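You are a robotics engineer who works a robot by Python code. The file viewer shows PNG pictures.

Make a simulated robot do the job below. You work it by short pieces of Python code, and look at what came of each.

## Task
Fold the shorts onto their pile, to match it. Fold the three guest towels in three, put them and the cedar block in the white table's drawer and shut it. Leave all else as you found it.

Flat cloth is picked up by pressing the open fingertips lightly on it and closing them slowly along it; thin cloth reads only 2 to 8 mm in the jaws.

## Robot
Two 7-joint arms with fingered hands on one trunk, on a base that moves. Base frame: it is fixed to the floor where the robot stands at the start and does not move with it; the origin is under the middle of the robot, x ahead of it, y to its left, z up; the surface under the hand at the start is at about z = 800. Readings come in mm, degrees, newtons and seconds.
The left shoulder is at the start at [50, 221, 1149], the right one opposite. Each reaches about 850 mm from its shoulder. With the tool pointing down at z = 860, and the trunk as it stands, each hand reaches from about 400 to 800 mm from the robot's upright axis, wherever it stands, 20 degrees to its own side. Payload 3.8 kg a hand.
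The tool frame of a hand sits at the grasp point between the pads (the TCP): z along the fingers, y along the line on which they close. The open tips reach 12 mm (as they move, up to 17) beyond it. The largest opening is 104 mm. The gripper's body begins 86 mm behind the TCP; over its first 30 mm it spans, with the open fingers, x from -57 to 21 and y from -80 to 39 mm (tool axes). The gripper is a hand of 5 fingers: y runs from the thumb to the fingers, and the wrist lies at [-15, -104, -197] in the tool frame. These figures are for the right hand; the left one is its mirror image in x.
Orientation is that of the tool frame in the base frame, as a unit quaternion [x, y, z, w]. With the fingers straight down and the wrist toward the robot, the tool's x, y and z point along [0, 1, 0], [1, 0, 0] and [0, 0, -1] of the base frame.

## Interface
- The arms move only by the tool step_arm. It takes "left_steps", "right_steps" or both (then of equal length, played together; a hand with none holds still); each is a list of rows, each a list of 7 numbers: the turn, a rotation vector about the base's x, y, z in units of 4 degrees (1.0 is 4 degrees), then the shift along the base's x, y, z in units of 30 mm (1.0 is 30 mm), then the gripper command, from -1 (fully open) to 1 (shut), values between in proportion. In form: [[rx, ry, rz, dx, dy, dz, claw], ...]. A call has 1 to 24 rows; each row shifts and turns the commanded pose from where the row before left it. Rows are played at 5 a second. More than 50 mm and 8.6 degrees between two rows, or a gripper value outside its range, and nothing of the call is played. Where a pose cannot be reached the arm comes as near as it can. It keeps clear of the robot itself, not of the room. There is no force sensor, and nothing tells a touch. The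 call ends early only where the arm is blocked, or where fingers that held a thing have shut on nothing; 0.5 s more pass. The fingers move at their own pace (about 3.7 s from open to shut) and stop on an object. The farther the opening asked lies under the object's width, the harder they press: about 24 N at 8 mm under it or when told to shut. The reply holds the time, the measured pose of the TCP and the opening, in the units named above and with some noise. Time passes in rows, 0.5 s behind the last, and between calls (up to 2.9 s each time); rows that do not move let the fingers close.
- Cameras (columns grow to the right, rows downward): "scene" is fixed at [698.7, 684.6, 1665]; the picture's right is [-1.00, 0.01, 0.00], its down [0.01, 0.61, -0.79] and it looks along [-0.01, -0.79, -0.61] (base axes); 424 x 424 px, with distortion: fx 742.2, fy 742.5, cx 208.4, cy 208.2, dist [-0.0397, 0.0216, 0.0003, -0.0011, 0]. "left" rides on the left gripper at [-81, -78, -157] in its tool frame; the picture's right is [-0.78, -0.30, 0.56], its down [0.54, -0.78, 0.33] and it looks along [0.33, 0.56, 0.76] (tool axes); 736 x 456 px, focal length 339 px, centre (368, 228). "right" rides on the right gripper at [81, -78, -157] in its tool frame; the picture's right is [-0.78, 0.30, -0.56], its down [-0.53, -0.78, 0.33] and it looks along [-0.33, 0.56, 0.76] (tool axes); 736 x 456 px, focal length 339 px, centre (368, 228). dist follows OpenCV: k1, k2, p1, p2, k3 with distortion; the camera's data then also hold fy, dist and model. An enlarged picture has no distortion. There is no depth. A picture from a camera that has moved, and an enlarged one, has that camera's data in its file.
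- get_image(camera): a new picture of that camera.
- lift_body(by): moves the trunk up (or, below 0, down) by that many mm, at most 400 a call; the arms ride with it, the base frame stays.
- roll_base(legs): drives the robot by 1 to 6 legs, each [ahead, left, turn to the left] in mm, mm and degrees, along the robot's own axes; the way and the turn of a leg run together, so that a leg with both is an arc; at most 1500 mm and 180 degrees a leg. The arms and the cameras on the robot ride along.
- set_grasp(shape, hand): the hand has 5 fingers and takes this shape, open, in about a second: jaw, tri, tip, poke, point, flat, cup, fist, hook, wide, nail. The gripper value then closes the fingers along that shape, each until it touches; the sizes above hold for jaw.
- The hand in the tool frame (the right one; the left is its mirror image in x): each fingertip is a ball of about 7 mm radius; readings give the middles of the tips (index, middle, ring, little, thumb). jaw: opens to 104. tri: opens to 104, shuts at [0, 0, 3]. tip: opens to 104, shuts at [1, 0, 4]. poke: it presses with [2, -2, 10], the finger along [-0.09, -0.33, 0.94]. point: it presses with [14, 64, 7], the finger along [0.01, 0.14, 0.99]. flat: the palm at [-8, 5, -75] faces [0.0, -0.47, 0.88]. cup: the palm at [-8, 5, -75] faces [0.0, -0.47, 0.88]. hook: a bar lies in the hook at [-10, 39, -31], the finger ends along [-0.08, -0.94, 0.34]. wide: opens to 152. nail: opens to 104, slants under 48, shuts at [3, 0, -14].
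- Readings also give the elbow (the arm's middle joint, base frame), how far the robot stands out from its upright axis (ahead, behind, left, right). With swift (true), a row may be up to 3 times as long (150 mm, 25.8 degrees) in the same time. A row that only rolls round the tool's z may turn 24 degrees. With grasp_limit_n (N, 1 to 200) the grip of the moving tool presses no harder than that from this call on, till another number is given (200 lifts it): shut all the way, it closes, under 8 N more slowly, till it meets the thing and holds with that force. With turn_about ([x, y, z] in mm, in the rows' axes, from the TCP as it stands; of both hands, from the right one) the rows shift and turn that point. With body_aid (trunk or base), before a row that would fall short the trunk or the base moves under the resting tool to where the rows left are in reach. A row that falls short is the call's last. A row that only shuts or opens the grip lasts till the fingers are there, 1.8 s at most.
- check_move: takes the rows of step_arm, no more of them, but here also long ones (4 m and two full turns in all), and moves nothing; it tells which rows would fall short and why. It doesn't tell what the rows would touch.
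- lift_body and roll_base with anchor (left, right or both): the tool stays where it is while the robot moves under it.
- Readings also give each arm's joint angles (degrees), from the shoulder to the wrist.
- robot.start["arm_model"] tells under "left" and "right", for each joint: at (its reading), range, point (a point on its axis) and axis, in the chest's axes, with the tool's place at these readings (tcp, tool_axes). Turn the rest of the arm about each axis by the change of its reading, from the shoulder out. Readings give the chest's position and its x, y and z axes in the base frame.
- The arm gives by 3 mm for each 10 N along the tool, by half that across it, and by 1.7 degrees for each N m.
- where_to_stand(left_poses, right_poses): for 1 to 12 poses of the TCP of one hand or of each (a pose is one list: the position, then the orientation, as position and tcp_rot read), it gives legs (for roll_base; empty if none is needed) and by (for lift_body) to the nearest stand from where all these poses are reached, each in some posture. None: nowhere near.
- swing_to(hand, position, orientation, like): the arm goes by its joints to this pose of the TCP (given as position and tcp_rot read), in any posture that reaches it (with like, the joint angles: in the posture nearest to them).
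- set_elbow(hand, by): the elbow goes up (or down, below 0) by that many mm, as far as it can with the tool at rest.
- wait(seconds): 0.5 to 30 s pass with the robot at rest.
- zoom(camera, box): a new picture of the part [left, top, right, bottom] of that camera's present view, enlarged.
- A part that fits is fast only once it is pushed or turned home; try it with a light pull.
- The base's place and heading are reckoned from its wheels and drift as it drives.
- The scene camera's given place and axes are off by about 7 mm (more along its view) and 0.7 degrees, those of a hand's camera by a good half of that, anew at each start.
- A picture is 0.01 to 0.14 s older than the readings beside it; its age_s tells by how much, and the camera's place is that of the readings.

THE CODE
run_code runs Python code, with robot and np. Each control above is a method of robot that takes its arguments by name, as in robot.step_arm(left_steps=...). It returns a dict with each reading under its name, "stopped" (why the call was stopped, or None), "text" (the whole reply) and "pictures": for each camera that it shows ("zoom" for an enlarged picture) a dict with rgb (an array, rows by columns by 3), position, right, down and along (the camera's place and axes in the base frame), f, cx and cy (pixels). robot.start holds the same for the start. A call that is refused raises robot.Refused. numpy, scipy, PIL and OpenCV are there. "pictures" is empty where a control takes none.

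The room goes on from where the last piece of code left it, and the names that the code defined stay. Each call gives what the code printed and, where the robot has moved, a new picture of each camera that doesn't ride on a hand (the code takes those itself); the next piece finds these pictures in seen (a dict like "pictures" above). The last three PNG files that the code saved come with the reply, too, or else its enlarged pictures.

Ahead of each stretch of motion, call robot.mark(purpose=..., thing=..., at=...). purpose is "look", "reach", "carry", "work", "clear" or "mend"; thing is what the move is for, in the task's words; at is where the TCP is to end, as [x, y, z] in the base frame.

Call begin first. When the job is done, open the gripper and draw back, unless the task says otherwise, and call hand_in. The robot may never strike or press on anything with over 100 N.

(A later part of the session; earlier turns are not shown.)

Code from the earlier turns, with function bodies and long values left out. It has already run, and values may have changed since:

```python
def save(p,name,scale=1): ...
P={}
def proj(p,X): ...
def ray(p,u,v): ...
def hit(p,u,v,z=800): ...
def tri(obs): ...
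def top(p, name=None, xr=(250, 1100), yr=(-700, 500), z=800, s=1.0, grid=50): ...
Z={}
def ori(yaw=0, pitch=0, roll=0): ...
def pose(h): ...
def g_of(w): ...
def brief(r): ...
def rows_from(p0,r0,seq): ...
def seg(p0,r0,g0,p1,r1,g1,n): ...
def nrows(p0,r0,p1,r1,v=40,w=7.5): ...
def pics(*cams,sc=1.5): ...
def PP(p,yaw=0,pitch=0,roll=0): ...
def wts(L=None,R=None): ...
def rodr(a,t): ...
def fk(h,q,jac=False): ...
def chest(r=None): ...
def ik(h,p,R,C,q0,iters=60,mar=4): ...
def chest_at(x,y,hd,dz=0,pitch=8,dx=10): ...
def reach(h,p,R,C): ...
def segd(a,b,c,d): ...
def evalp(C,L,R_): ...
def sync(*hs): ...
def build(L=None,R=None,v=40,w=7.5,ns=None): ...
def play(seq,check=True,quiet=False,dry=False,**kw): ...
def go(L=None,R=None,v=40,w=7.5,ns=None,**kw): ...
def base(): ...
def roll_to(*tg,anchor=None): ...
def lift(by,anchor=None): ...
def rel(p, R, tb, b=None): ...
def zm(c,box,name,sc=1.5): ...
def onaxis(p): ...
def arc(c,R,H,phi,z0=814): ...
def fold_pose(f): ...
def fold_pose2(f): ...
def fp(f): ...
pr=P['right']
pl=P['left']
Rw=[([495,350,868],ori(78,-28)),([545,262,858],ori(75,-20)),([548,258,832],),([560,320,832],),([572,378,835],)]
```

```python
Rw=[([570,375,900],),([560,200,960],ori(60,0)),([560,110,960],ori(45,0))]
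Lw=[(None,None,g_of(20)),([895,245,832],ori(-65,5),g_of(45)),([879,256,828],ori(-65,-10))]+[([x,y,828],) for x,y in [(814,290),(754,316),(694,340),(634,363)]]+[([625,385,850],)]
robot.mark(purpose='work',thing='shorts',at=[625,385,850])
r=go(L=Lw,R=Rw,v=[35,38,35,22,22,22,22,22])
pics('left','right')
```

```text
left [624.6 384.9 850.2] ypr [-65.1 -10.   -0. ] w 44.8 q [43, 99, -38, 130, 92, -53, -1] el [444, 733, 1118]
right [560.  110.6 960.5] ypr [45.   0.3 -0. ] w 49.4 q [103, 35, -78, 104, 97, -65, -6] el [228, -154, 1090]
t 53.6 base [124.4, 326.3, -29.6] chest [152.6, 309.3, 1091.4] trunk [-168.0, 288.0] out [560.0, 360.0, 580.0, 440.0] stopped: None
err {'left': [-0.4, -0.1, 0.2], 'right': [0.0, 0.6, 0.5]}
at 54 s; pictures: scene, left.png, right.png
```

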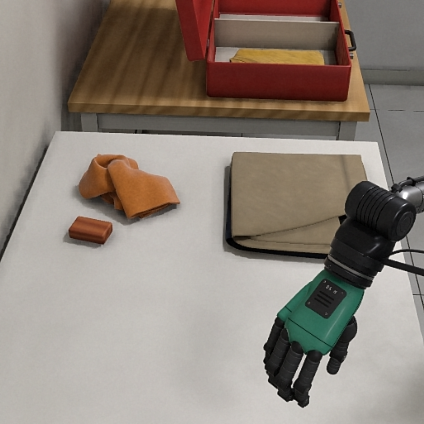

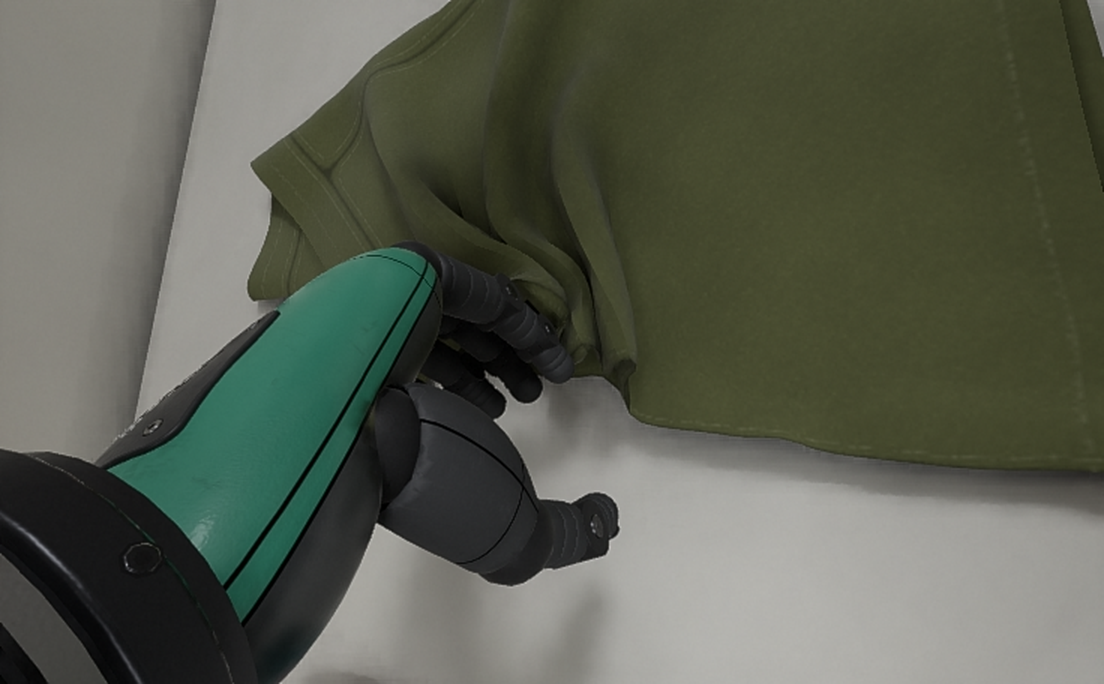

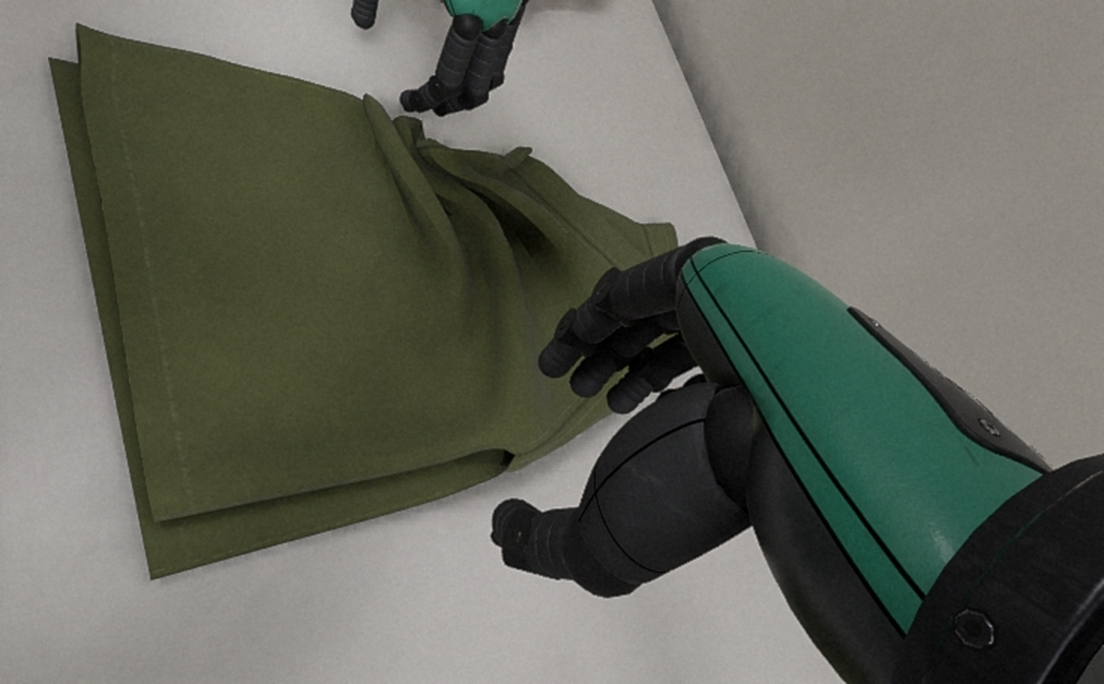

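```python
robot.mark(purpose='mend',thing='shorts',at=[730,340,930])
r=go(L=[([640,385,890],),([735,335,935],ori(-65,0))],v=35)
pics('left','right')
top(P['left'],'t2.png',xr=(550,1000),yr=(0,480),s=2,z=810)
```

```text
left [735.5 334.8 934.6] ypr [-65.   -0.3   0.1] w 45.0 q [58, 73, -31, 107, 88, -72, -9] el [508, 678, 1032]
right [560.2 110.5 960.4] ypr [45.   0.2 -0.2] w 49.4 q [104, 35, -79, 104, 98, -64, -6] el [228, -154, 1095]
t 55.4 base [124.5, 326.2, -29.6] chest [152.6, 309.4, 1091.8] trunk [-168.0, 288.0] out [600.0, 360.0, 570.0, 440.0] stopped: None
err {'left': [0.5, -0.2, -0.4]}
at 55 s; pictures: scene, left.png, right.png, t2.png
```

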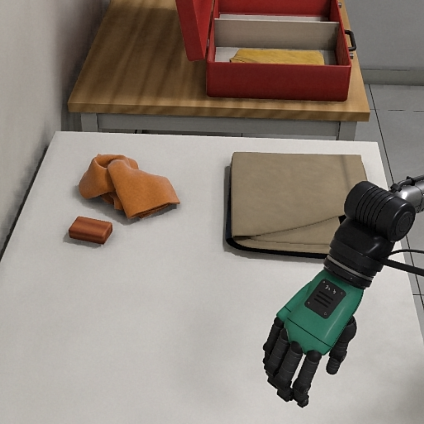

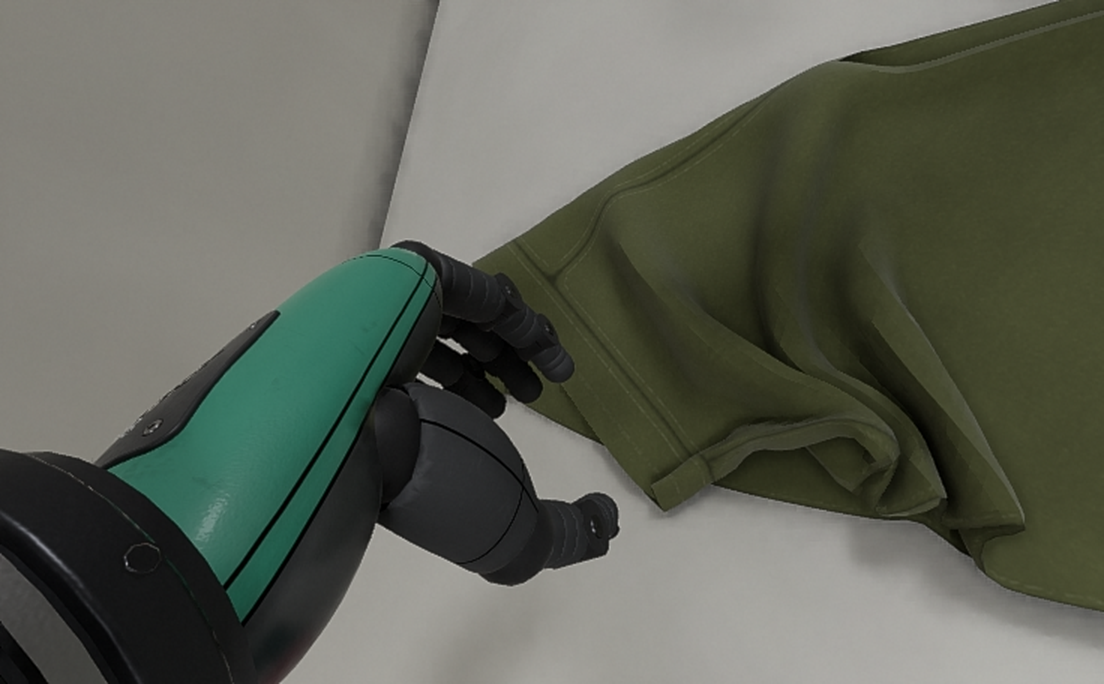

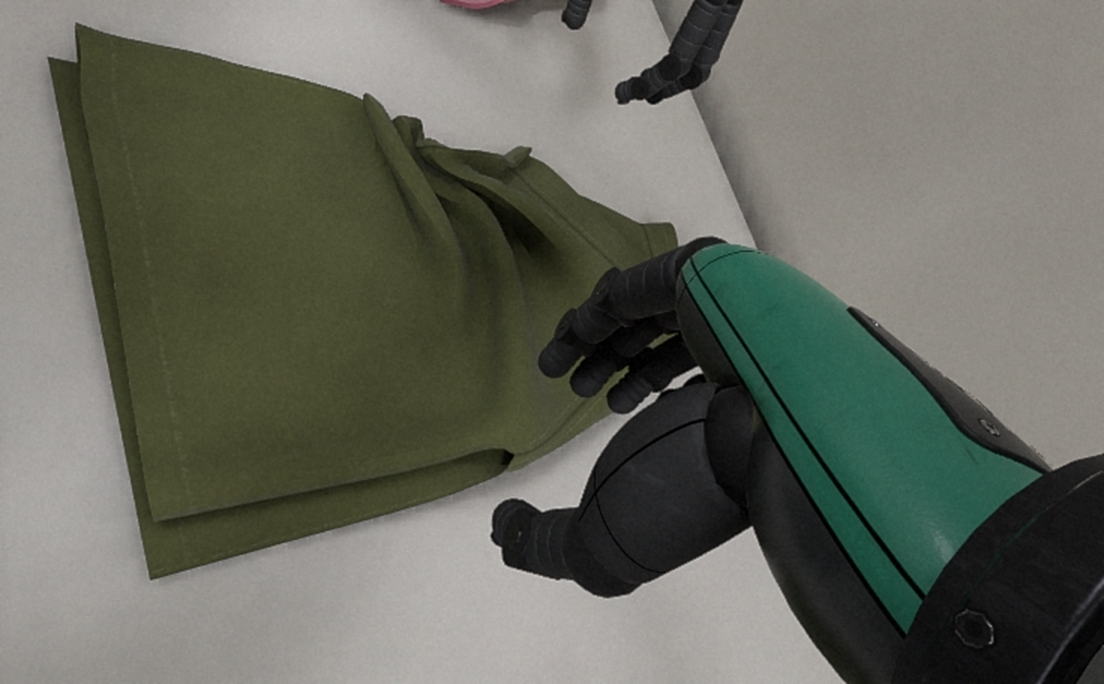

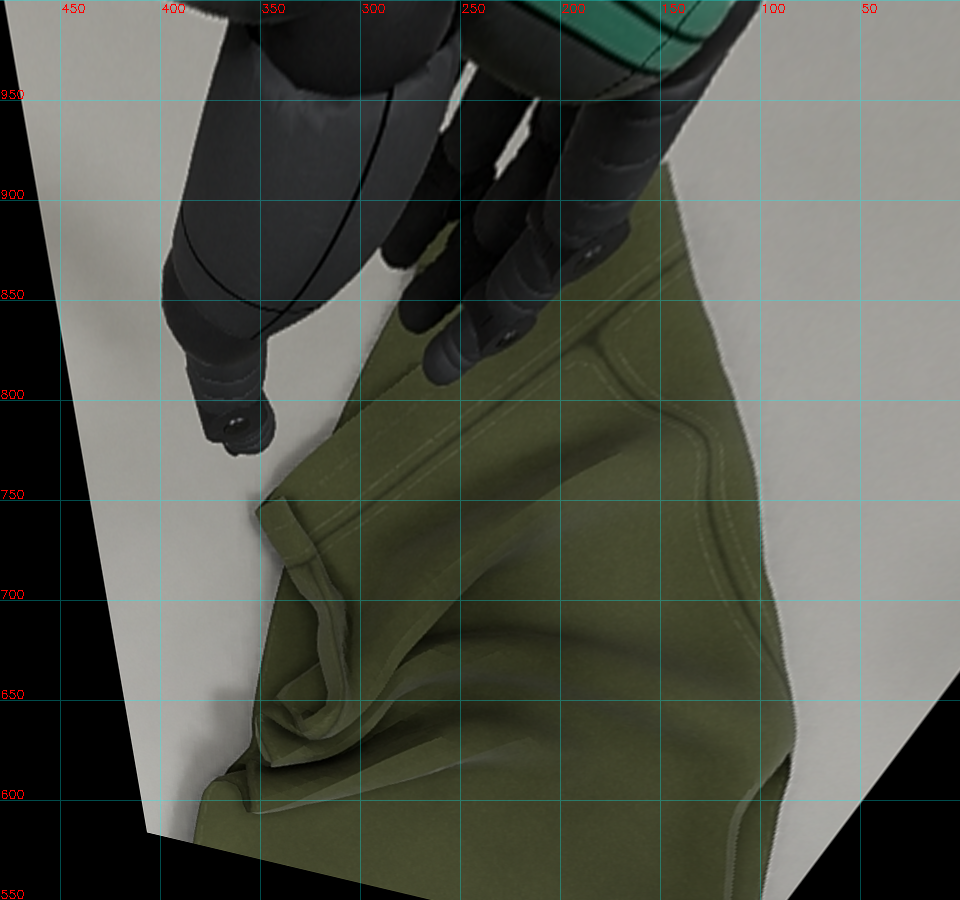

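```python
pl=P['left']; pr=P['right']
print('corner',tri([(pl,666/1.5,511/1.5),(pr,530/1.5,149/1.5)]))
print('hem up out',hit(pr,77/1.5,23/1.5,812).round(0),'low out',hit(pr,49/1.5,58/1.5,805).round(0),'up in',hit(pr,156/1.5,520/1.5,808).round(0),'low in',hit(pr,151/1.5,579/1.5,804).round(0),'crotch',hit(pr,510/1.5,468/1.5,805).round(0),'low waist',hit(pr,673/1.5,224/1.5,810).round(0))
print(wts([PP([755,345,814],43),PP([905,220,814],-15)],[PP([910,65,814],25)]))
for b in [(200,85,-4),(225,85,-4),(225,85,5),(225,80,10)]:
    C=chest_at(*b,-64,12.5,34)
    print(b,[np.round(evalp(C,L,R_)[:3]).tolist() for L,R_ in [(([755,345,814],(43,0)),([700,0,950],(25,0))),(([905,220,814],(-15,0)),([910,65,814],(25,0))),(([905,220,814],(-30,0)),([910,65,814],(45,0)))]])
zm('left',[390,240,550,360],'zl')
```

```text
corner (array([743.05581544, 350.88264486, 819.49471088]), [np.float64(4.268383082864816), np.float64(4.268383082864918)])
hem up out [456. 414. 812.] low out [441. 393. 805.] up in [443. 136. 808.] low in [436. 111. 804.] crotch [632.  97. 805.] low waist [923. 275. 810.]
([[150.0, -150.0, 0.0], [0.0, 0.0, 30.0]], -100.0)
(200, 85, -4) [[0.0, 292.0, 289.0], [0.0, 155.0, 369.0], [0.0, 155.0, 383.0]]
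(225, 85, -4) [[0.0, 292.0, 277.0], [0.0, 155.0, 359.0], [0.0, 155.0, 381.0]]
(225, 85, 5) [[0.0, 291.0, 262.0], [0.0, 155.0, 339.0], [0.0, 155.0, 359.0]]
(225, 80, 10) [[0.0, 291.0, 256.0], [0.0, 155.0, 330.0], [0.0, 155.0, 349.0]]
at 55 s; pictures: scene, zl.png
```

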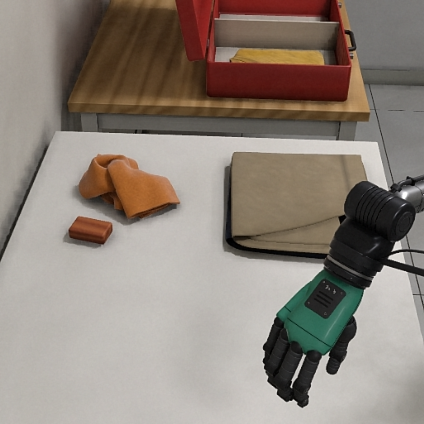

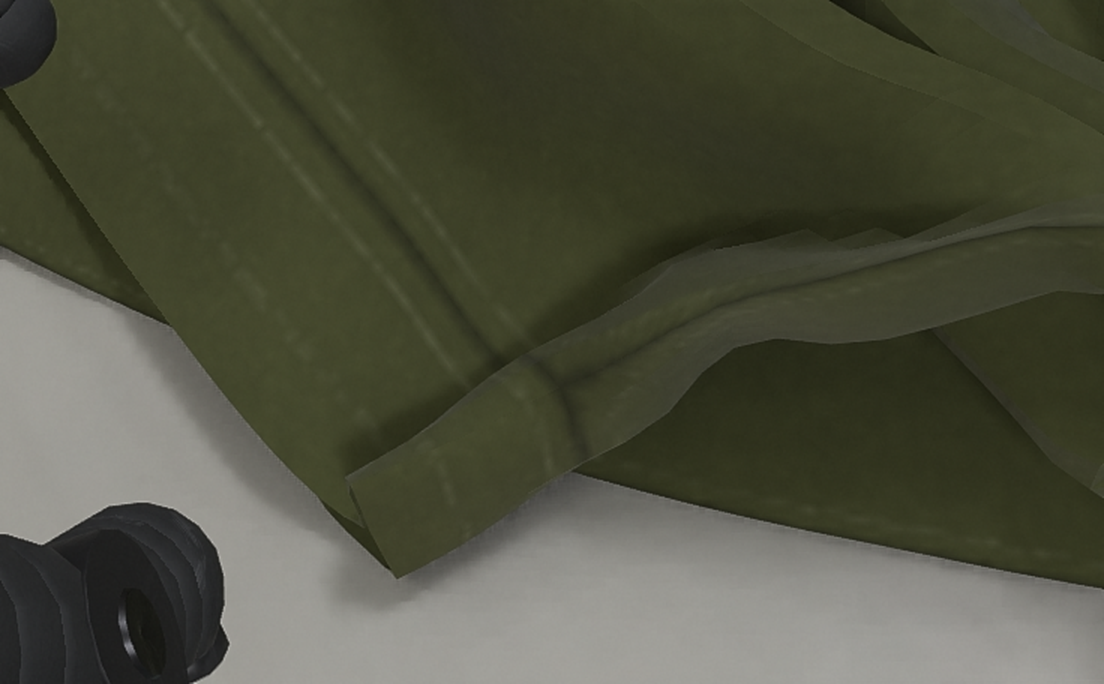

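```python
zl=Z['zl']
for a in [(348,478),(530,355),(398,578),(570,470)]: print(a,hit(zl,a[0]/1.5,a[1]/1.5,808).round(0),hit(zl,a[0]/1.5,a[1]/1.5,822).round(0))
robot.mark(purpose='mend',thing='shorts',at=[731,340,819])
r=go(L=[([731,340,850],ori(-58,0),g_of(38)),([731,340,819],)],v=[30,12])
pics('left'); zm('left',[290,210,490,380],'zl')
```

```text
(348, 478) [752. 339. 808.] [746. 340. 822.]
(530, 355) [723. 322. 808.] [719. 324. 822.]
(398, 578) [745. 353. 808.] [739. 354. 822.]
(570, 470) [718. 338. 808.] [714. 340. 822.]
left [731.8 340.5 819.1] ypr [-58.2  -0.1  -0.2] w 37.3 q [43, 77, -36, 110, 79, -53, -1] el [487, 697, 1025]
right [560.3 110.5 960.4] ypr [45.   0.3 -0. ] w 49.4 q [104, 35, -79, 104, 98, -64, -6] el [228, -154, 1095]
t 57.0 base [124.5, 326.2, -29.6] chest [152.7, 309.3, 1091.8] trunk [-168.0, 288.0] out [590.0, 360.0, 570.0, 440.0] stopped: None
err {'left': [0.8, 0.5, 0.1]}
at 58 s; pictures: scene, left.png, zl.png
```

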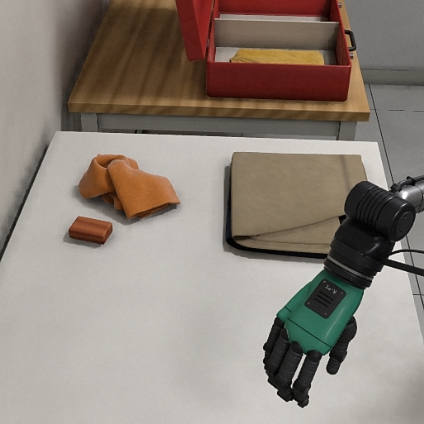

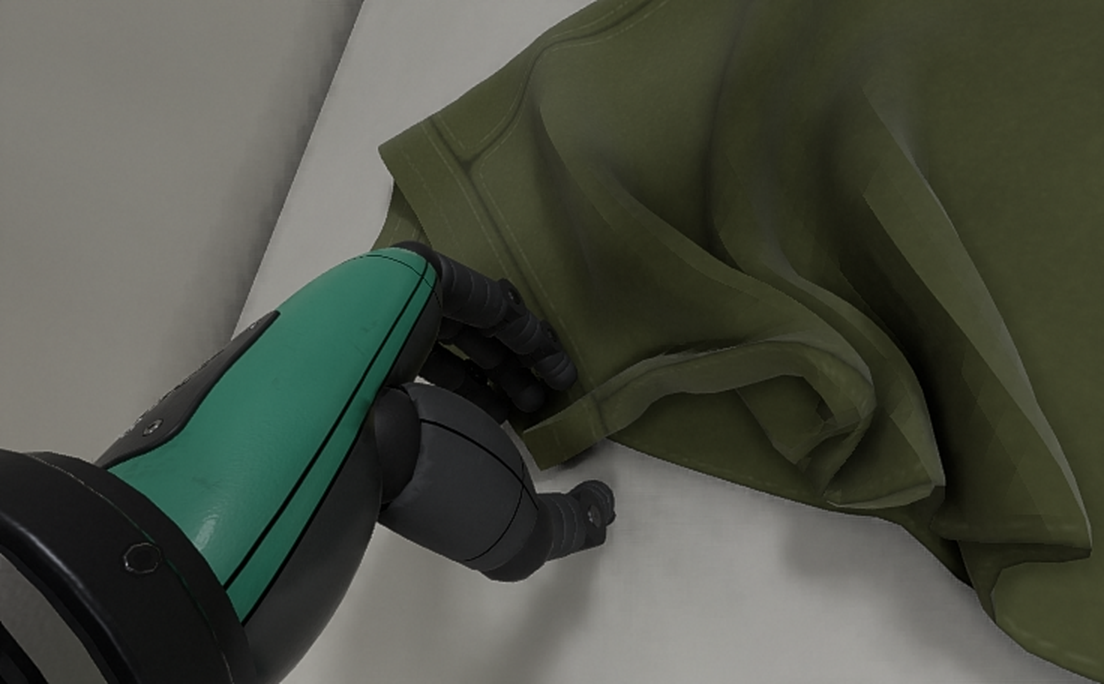

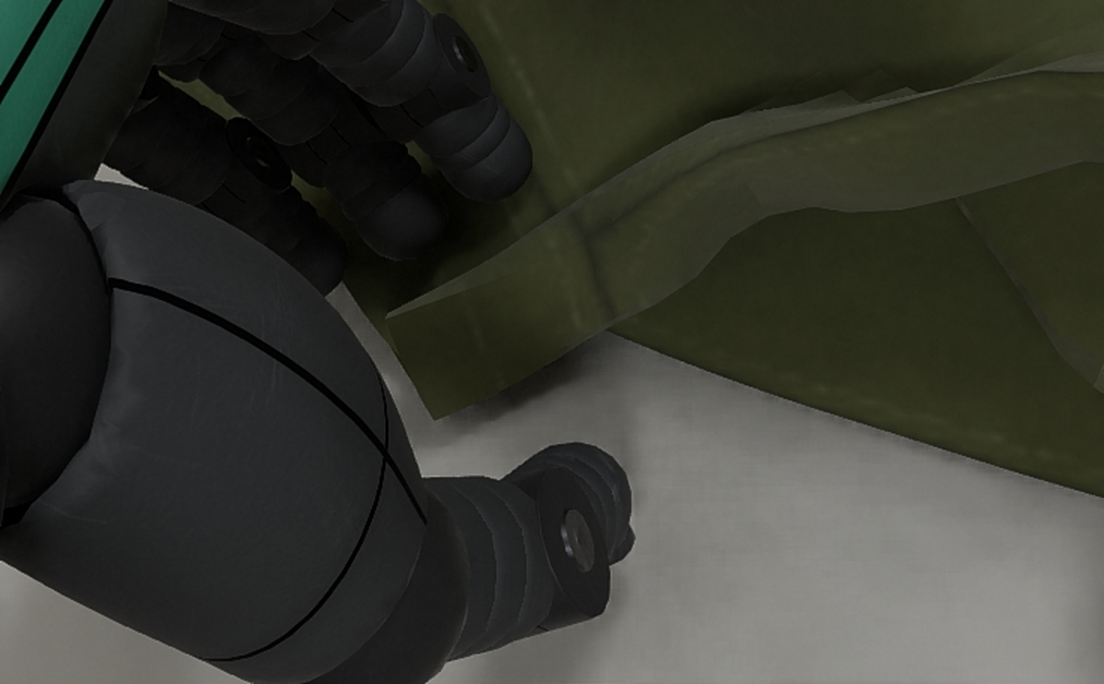

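```python
robot.mark(purpose='mend',thing='shorts',at=[890,205,880])
r=go(L=[([732,340,817],None,1.0),(None,)],ns=[8,1],quiet=True); print(r['left_width'],r['left_fingertips'])
r=go(L=[([745,325,860],),([820,255,910],ori(-62,5)),([890,195,900],ori(-65,10))],v=22)
pics('left','right')
```

```text
5.8 [[-2.9, 10.4, 4.2], [10.0, 9.0, 2.6], [28.3, 5.5, 0.1], [43.2, 7.5, -11.8], [0.6, -1.7, -0.1]]
left [889.6 194.8 900.3] ypr [-65.1   9.7  -0. ] w 2.4 q [78, 35, -38, 57, 74, -66, -30] el [576, 497, 1000]
right [560.3 110.4 960.3] ypr [45.   0.2 -0.2] w 49.4 q [104, 35, -79, 104, 98, -64, -6] el [228, -154, 1095]
t 65.6 base [124.5, 326.2, -29.6] chest [152.8, 309.1, 1091.7] trunk [-168.0, 288.0] out [780.0, 360.0, 440.0, 440.0] stopped: None
err {'left': [-0.4, -0.2, 0.3]}
at 66 s; pictures: scene, left.png, right.png
```

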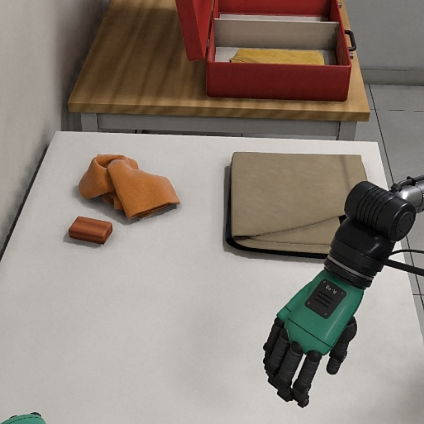

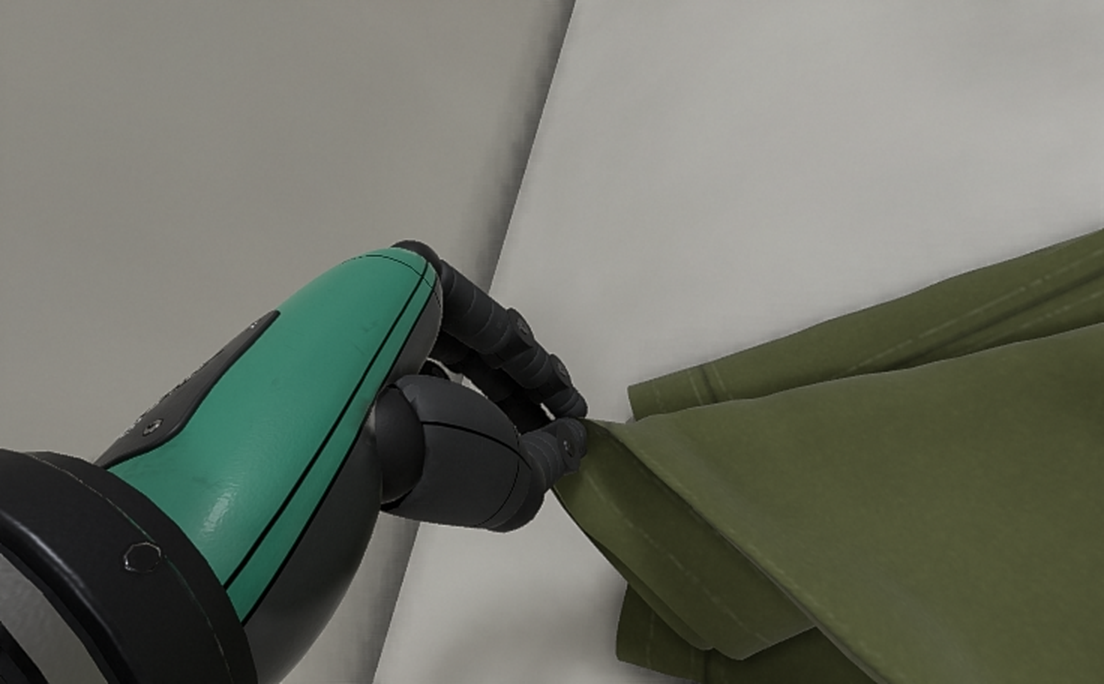

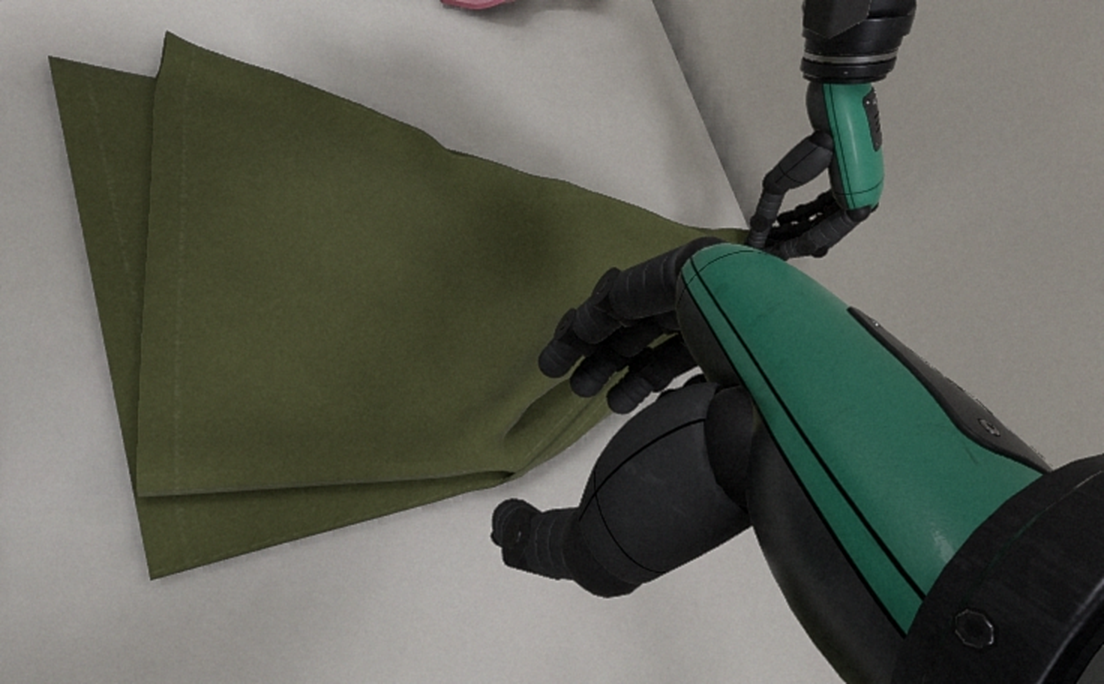

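```python
pr=P['right']; pl=P['left']
print('hem up out',hit(pr,167/1.5,32/1.5,812).round(0),'up in',hit(pr,138/1.5,497/1.5,808).round(0))
print('fold',hit(pl,629/1.5,386/1.5,810).round(0),'low corner',hit(pl,617/1.5,659/1.5,810).round(0))
robot.mark(purpose='mend',thing='shorts',at=[535,405,850])
r=go(R=[([545,300,920],ori(60,0),g_of(30)),([530,400,860],ori(70,-5))],v=38)
if r: pics('right'); zm('right',[260,170,460,380],'zr')
```

```text
hem up out [498. 419. 812.] up in [438. 149. 808.]
fold [915. 131. 810.] low corner [909. 266. 810.]
left [889.7 194.8 900.3] ypr [-65.1   9.8   0.1] w 2.4 q [78, 35, -40, 58, 75, -65, -30] el [577, 500, 1001]
right [530.  400.7 860.5] ypr [70.1 -5.  -0.1] w 28.6 q [100, -9, -90, 88, 89, -58, -3] el [361, 23, 1068]
t 68.4 base [124.4, 326.2, -29.6] chest [153.0, 308.8, 1090.7] trunk [-168.0, 288.0] out [780.0, 360.0, 450.0, 360.0] stopped: None
err {'right': [0.0, 0.7, 0.5]}
at 68 s; pictures: scene, right.png, zr.png
```

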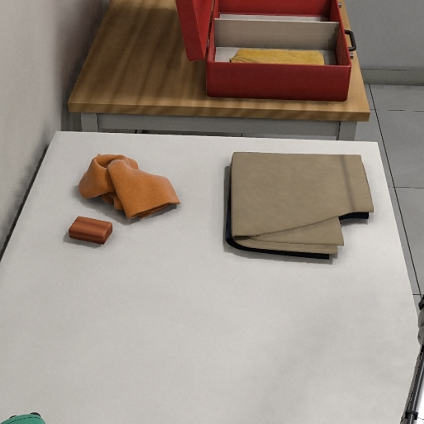

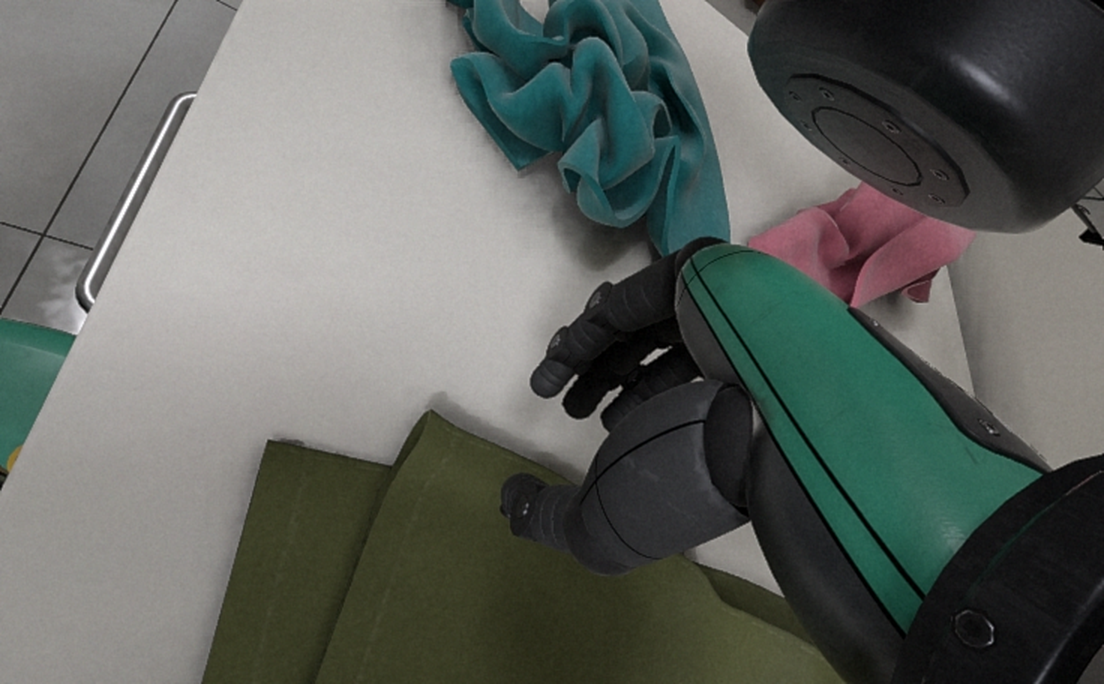

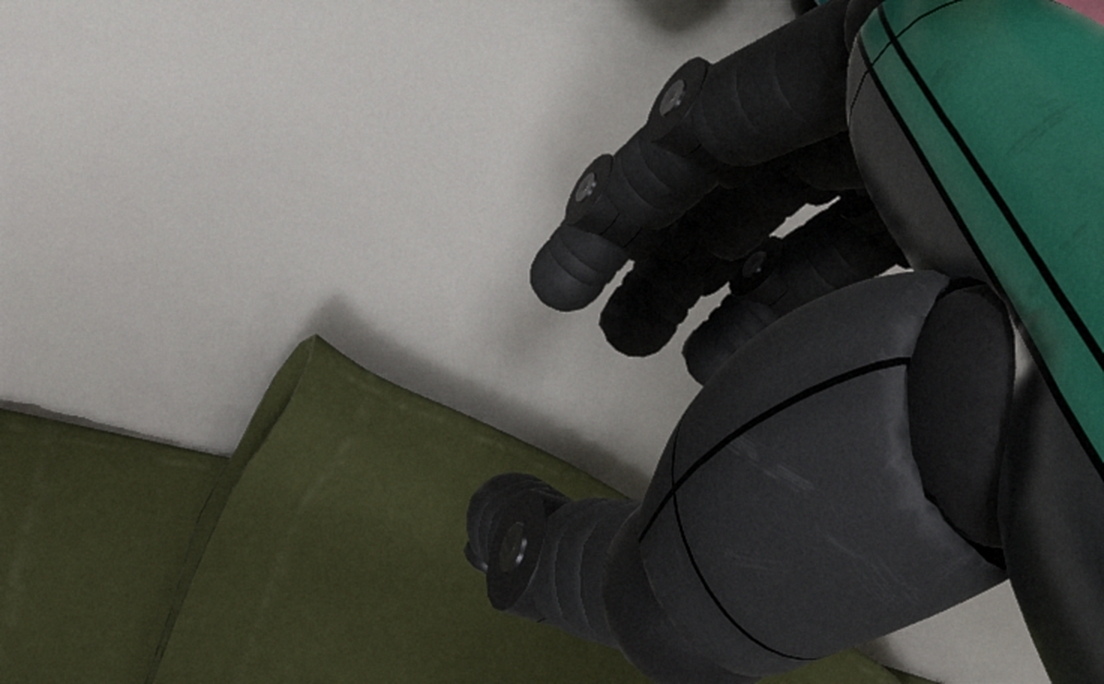

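```python
pr2=P['right']
print(tri([(pr,167/1.5,32/1.5),(pr2,431/1.5,409/1.5)]))
for n,a,z in [('corner',(431,409),812),('edge',(500,450),810),('edge',(580,485),810),('low corner',(268,440),805),('low edge',(392,465),805),('low edge',(700,565),805),('handle',(84,292),697),('handle',(180,100),697)]: print(n,hit(pr2,a[0]/1.5,a[1]/1.5,z).round(0))
```

```text
(array([496.94813369, 412.03612788, 818.63765612]), [np.float64(0.20705944495578307), np.float64(0.20705944495577014)])
corner [499. 414. 812.]
edge [535. 401. 810.]
edge [580. 389. 810.]
low corner [441. 393. 805.]
low edge [488. 389. 805.]
low edge [668. 354. 805.]
handle [349. 467. 697.]
handle [356. 596. 697.]
at 68 s; pictures: none, as the robot has not moved
```

```python
robot.mark(purpose='mend',thing='shorts',at=[518,404,815])
r=go(R=[([518,404,830],ori(73,-5)),([518,404,815.5],),(None,None,1.0),(None,)],v=[20,8,8,8],ns=[0,0,7,1])
print(r['right_fingertips'])
r=go(R=[([517,395,850],)],v=14)
pics('right'); zm('right',[260,170,460,380],'zr')
```

```text
left [889.9 195.2 900.1] ypr [-65.1   9.7  -0. ] w 2.4 q [78, 35, -40, 57, 75, -65, -30] el [577, 500, 1002]
right [518.1 404.4 816.2] ypr [72.8 -5.  -0.1] w 3.3 q [92, -9, -92, 89, 83, -57, -6] el [357, 24, 1032]
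t 72.5 base [124.5, 326.2, -29.6] chest [152.8, 309.3, 1091.7] trunk [-168.0, 288.0] out [780.0, 360.0, 450.0, 360.0] stopped: None
err {'right': [0.1, 0.4, 0.7]}
[[8.1, 7.6, 3.3], [-10.9, 7.1, 1.7], [-28.2, 5.2, 1.1], [-42.1, 7.4, -12.1], [-1.0, 4.7, -2.2]]
STOPPED stopped in row 3 (right hand): the held thing left the tool; the commanded pose is now the measured one
t: 73.7
left_position: [889.8, 195.2, 900.2]
left_tcp_rot: [0.973, 0.215, 0.018, 0.083]
left_width: 2.4
left_shape: jaw
left_fingertips: [[-4.2, 10.0, 3.4], [11.1, 7.7, 3.3], [28.2, 2.5, 1.1], [43.6, 4.8, -11.7], [-0.4, -1.1, 0.1]]
left_joint angles: [78.2, 35.3, -39.8, 57.4, 75.0, -64.9, -29.7]
left_elbow: [576.9, 500.0, 1001.9]
right_position: [517.0, 395.0, 850.2]
right_tcp_rot: [0.149, 0.988, -0.043, -0.006]
right_width: 0.0
right_shape: jaw
right_fingertips: [[3.6, 6.2, 4.6], [-10.7, 3.4, 6
left [889.8 195.2 900.2] ypr [-65.1   9.7  -0. ] w 2.4 q [78, 35, -40, 57, 75, -65, -30] el [577, 500, 1002]
right [517.  395.  850.2] ypr [72.8 -5.  -0.1] w 0.0 q [95, -7, -88, 91, 85, -61, -5] el [356, 14, 1045]
t 73.7 base [124.5, 326.2, -29.6] chest [152.7, 309.2, 1091.7] trunk [-168.0, 288.0] out [780.0, 360.0, 450.0, 360.0] stopped: stopped in row 3 (right hand): the held thing left the tool; the commanded pose is now the measured one
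err {'right': [0.0, 0.0, 0.0]}
at 74 s; pictures: scene, right.png, zr.png
```

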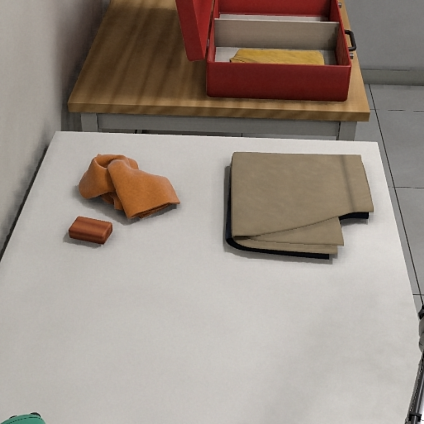

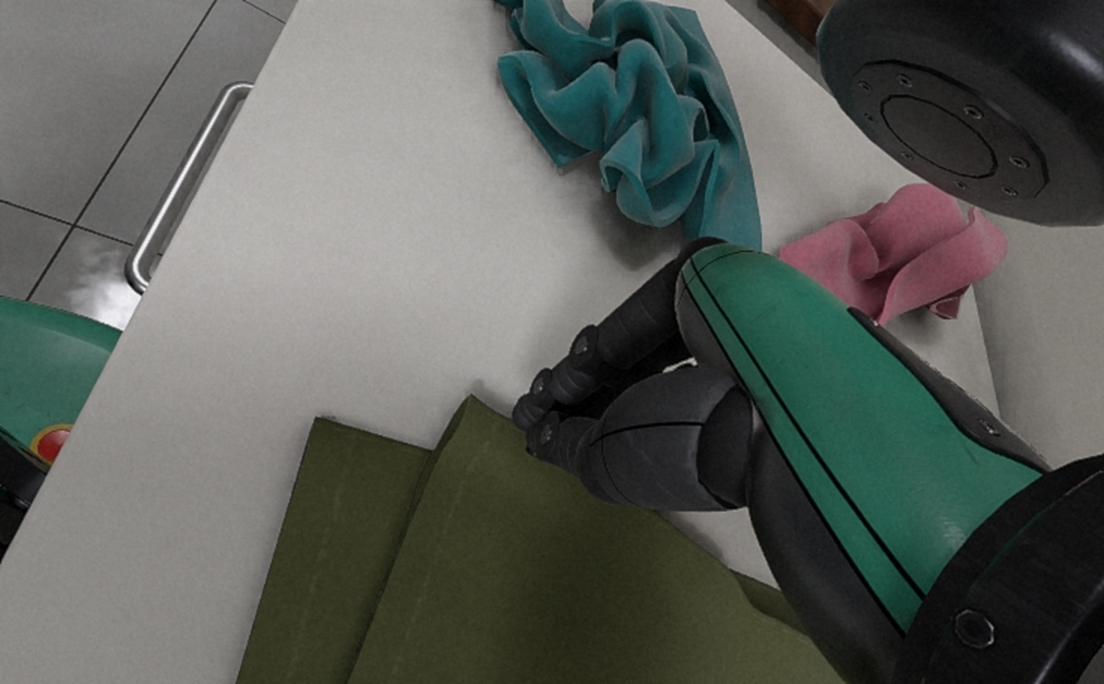

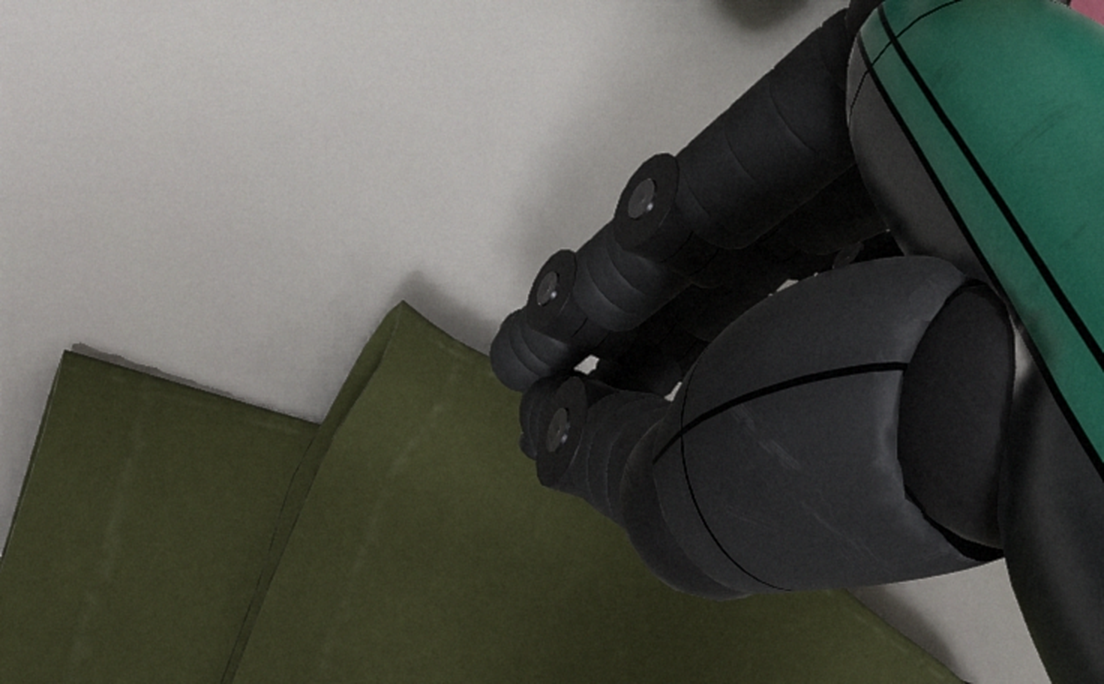

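```python
robot.mark(purpose='mend',thing='shorts',at=[512,385,814])
r=go(R=[([517.5,402,832],ori(73,0),g_of(32)),([517.5,402,813],),([512,385,812.5],None,1.0),(None,)],v=[20,8,8,8],ns=[4,0,7,1])
print(r['right_fingertips'])
zm('right',[260,170,460,380],'zr')
```

```text
left [889.1 195.6 900.6] ypr [-65.1   9.8   0.1] w 2.4 q [78, 35, -40, 57, 75, -65, -30] el [577, 500, 1002]
right [511.9 387.  816.2] ypr [72.9  0.1 -0.2] w 0.0 q [89, -2, -91, 95, 81, -54, -7] el [342, -9, 1016]
t 77.7 base [124.5, 326.3, -29.6] chest [152.1, 309.3, 1091.8] trunk [-168.0, 288.0] out [780.0, 360.0, 450.0, 360.0] stopped: None
err {'right': [-0.1, 2.0, 3.7]}
[[5.1, 5.6, 5.5], [-10.8, 7.4, 6.5], [-27.7, 0.8, 0.6], [-42.9, 2.3, -12.9], [0.7, -8.6, 3.0]]
at 78 s; pictures: scene, zr.png
```

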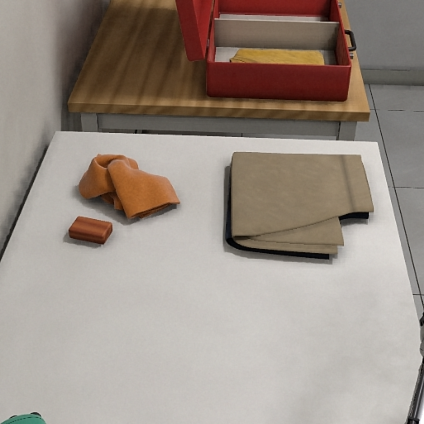

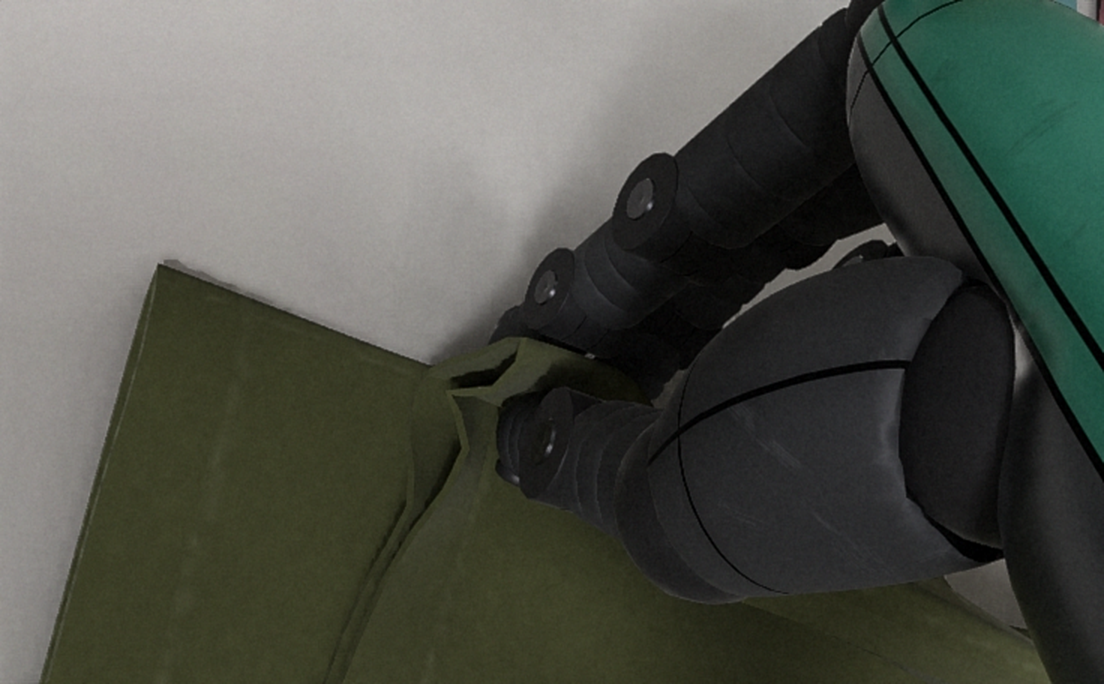

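```python
robot.mark(purpose='mend',thing='shorts',at=[462,110,1065])
Lw=[([888,190,905],ori(-65,12)),([886,130,945],ori(-62,22)),([884,70,970],ori(-60,30)),([884,28,976],ori(-58,32))]
Rw=[([505,375,850],ori(73,0)),([480,290,970],ori(75,-5)),([465,185,1045],ori(78,-5)),([460,115,1062],ori(80,0))]
r=go(L=Lw,R=Rw,v=[14,30,32,30])
if r: pics('left','right')
```

```text
left [884.1  28.3 976.2] ypr [-58.   32.    0.1] w 2.4 q [80, 20, -40, 57, 60, -41, -13] el [569, 423, 999]
right [ 459.5  116.  1061.9] ypr [79.8 -0.2  0.2] w 0.0 q [101, 35, -58, 105, 119, -90, -32] el [226, -155, 1092]
t 81.8 base [124.5, 326.3, -29.6] chest [152.7, 309.8, 1092.4] trunk [-168.0, 288.0] out [840.0, 360.0, 380.0, 440.0] stopped: None
err {'left': [0.1, 0.3, 0.2], 'right': [-0.5, 1.0, -0.1]}
at 83 s; pictures: scene, left.png, right.png
```

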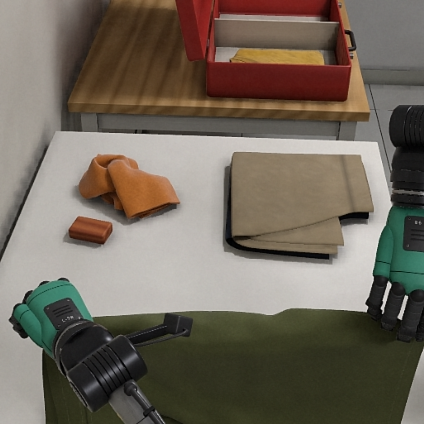

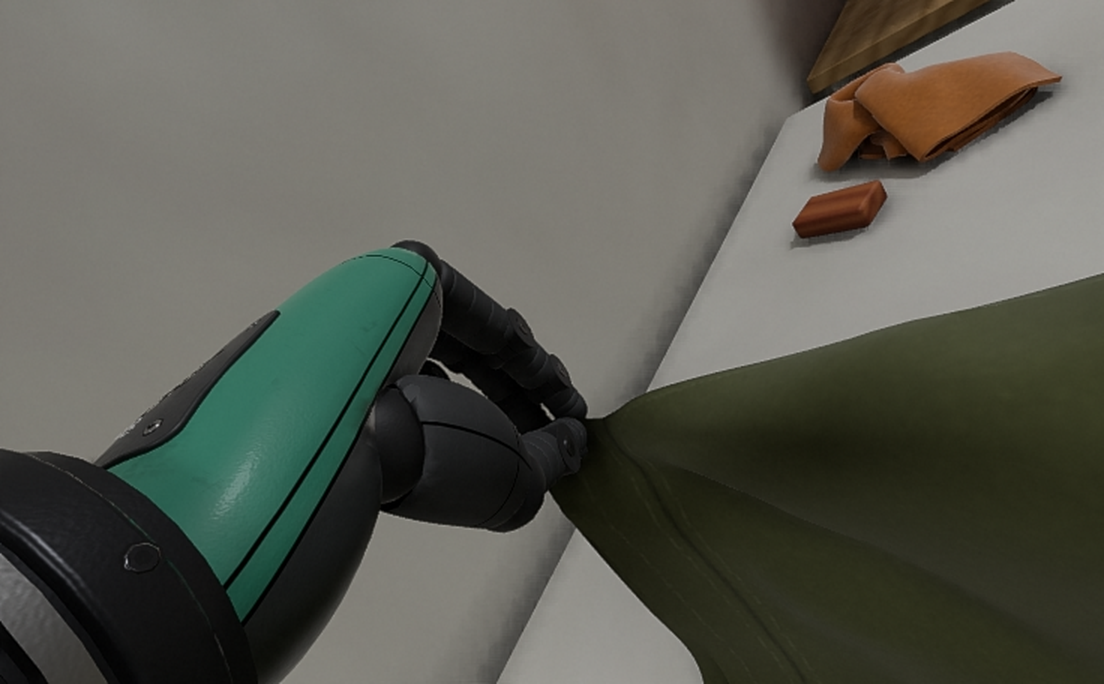

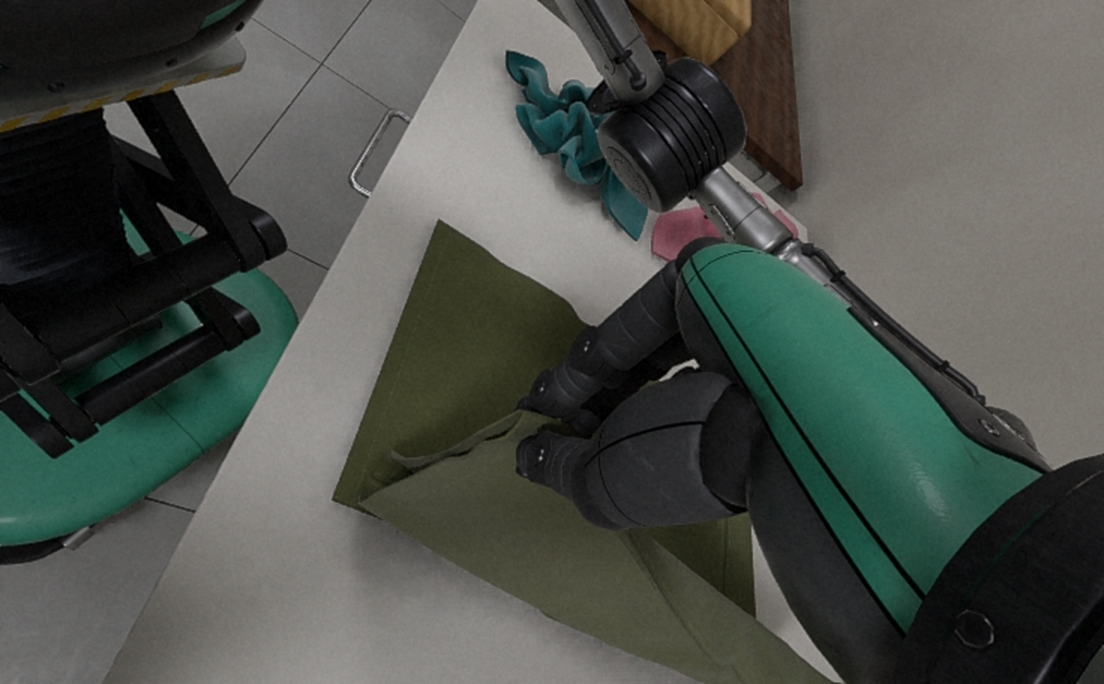

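```python
pr=P['right']
for n,a,z in [('low out',(439,220),805),('low in',(332,499),804),('up in',(361,504),806),('crotch?',(543,614),806),('w',(752,530),808),('w',(755,610),808)]: print(n,hit(pr,a[0]/1.5,a[1]/1.5,z).round(0))
robot.mark(purpose='work',thing='shorts',at=[462,380,825])
Lw=[([886,75,978],ori(-60,32)),([888,140,965],ori(-62,35)),([889,200,925],ori(-65,38))]
Rw=[([460,165,1055],ori(80,-12)),([460,250,1015],ori(80,-22)),([461,320,945],ori(80,-28))]
r=go(L=Lw,R=Rw,v=28)
if r: pics('left','right')
```

```text
low out [443. 391. 805.]
low in [437. 111. 804.]
up in [458. 113. 806.]
crotch? [634.  64. 806.]
w [913. 194. 808.]
w [913. 108. 808.]
left [888.  199.3 925.7] ypr [-64.7  37.5  -0. ] w 2.4 q [57, 42, -24, 74, 92, -43, -43] el [542, 558, 942]
right [460.6 319.8 944.7] ypr [ 79.8 -27.9  -0. ] w 0.0 q [117, -6, -86, 95, 106, -82, -7] el [349, 14, 1158]
t 86.4 base [124.5, 326.2, -29.6] chest [153.0, 308.5, 1091.2] trunk [-168.0, 288.0] out [760.0, 360.0, 480.0, 360.0] stopped: None
err {'left': [-1.0, -0.7, 0.7], 'right': [-0.4, -0.2, -0.3]}
at 87 s; pictures: scene, left.png, right.png
```

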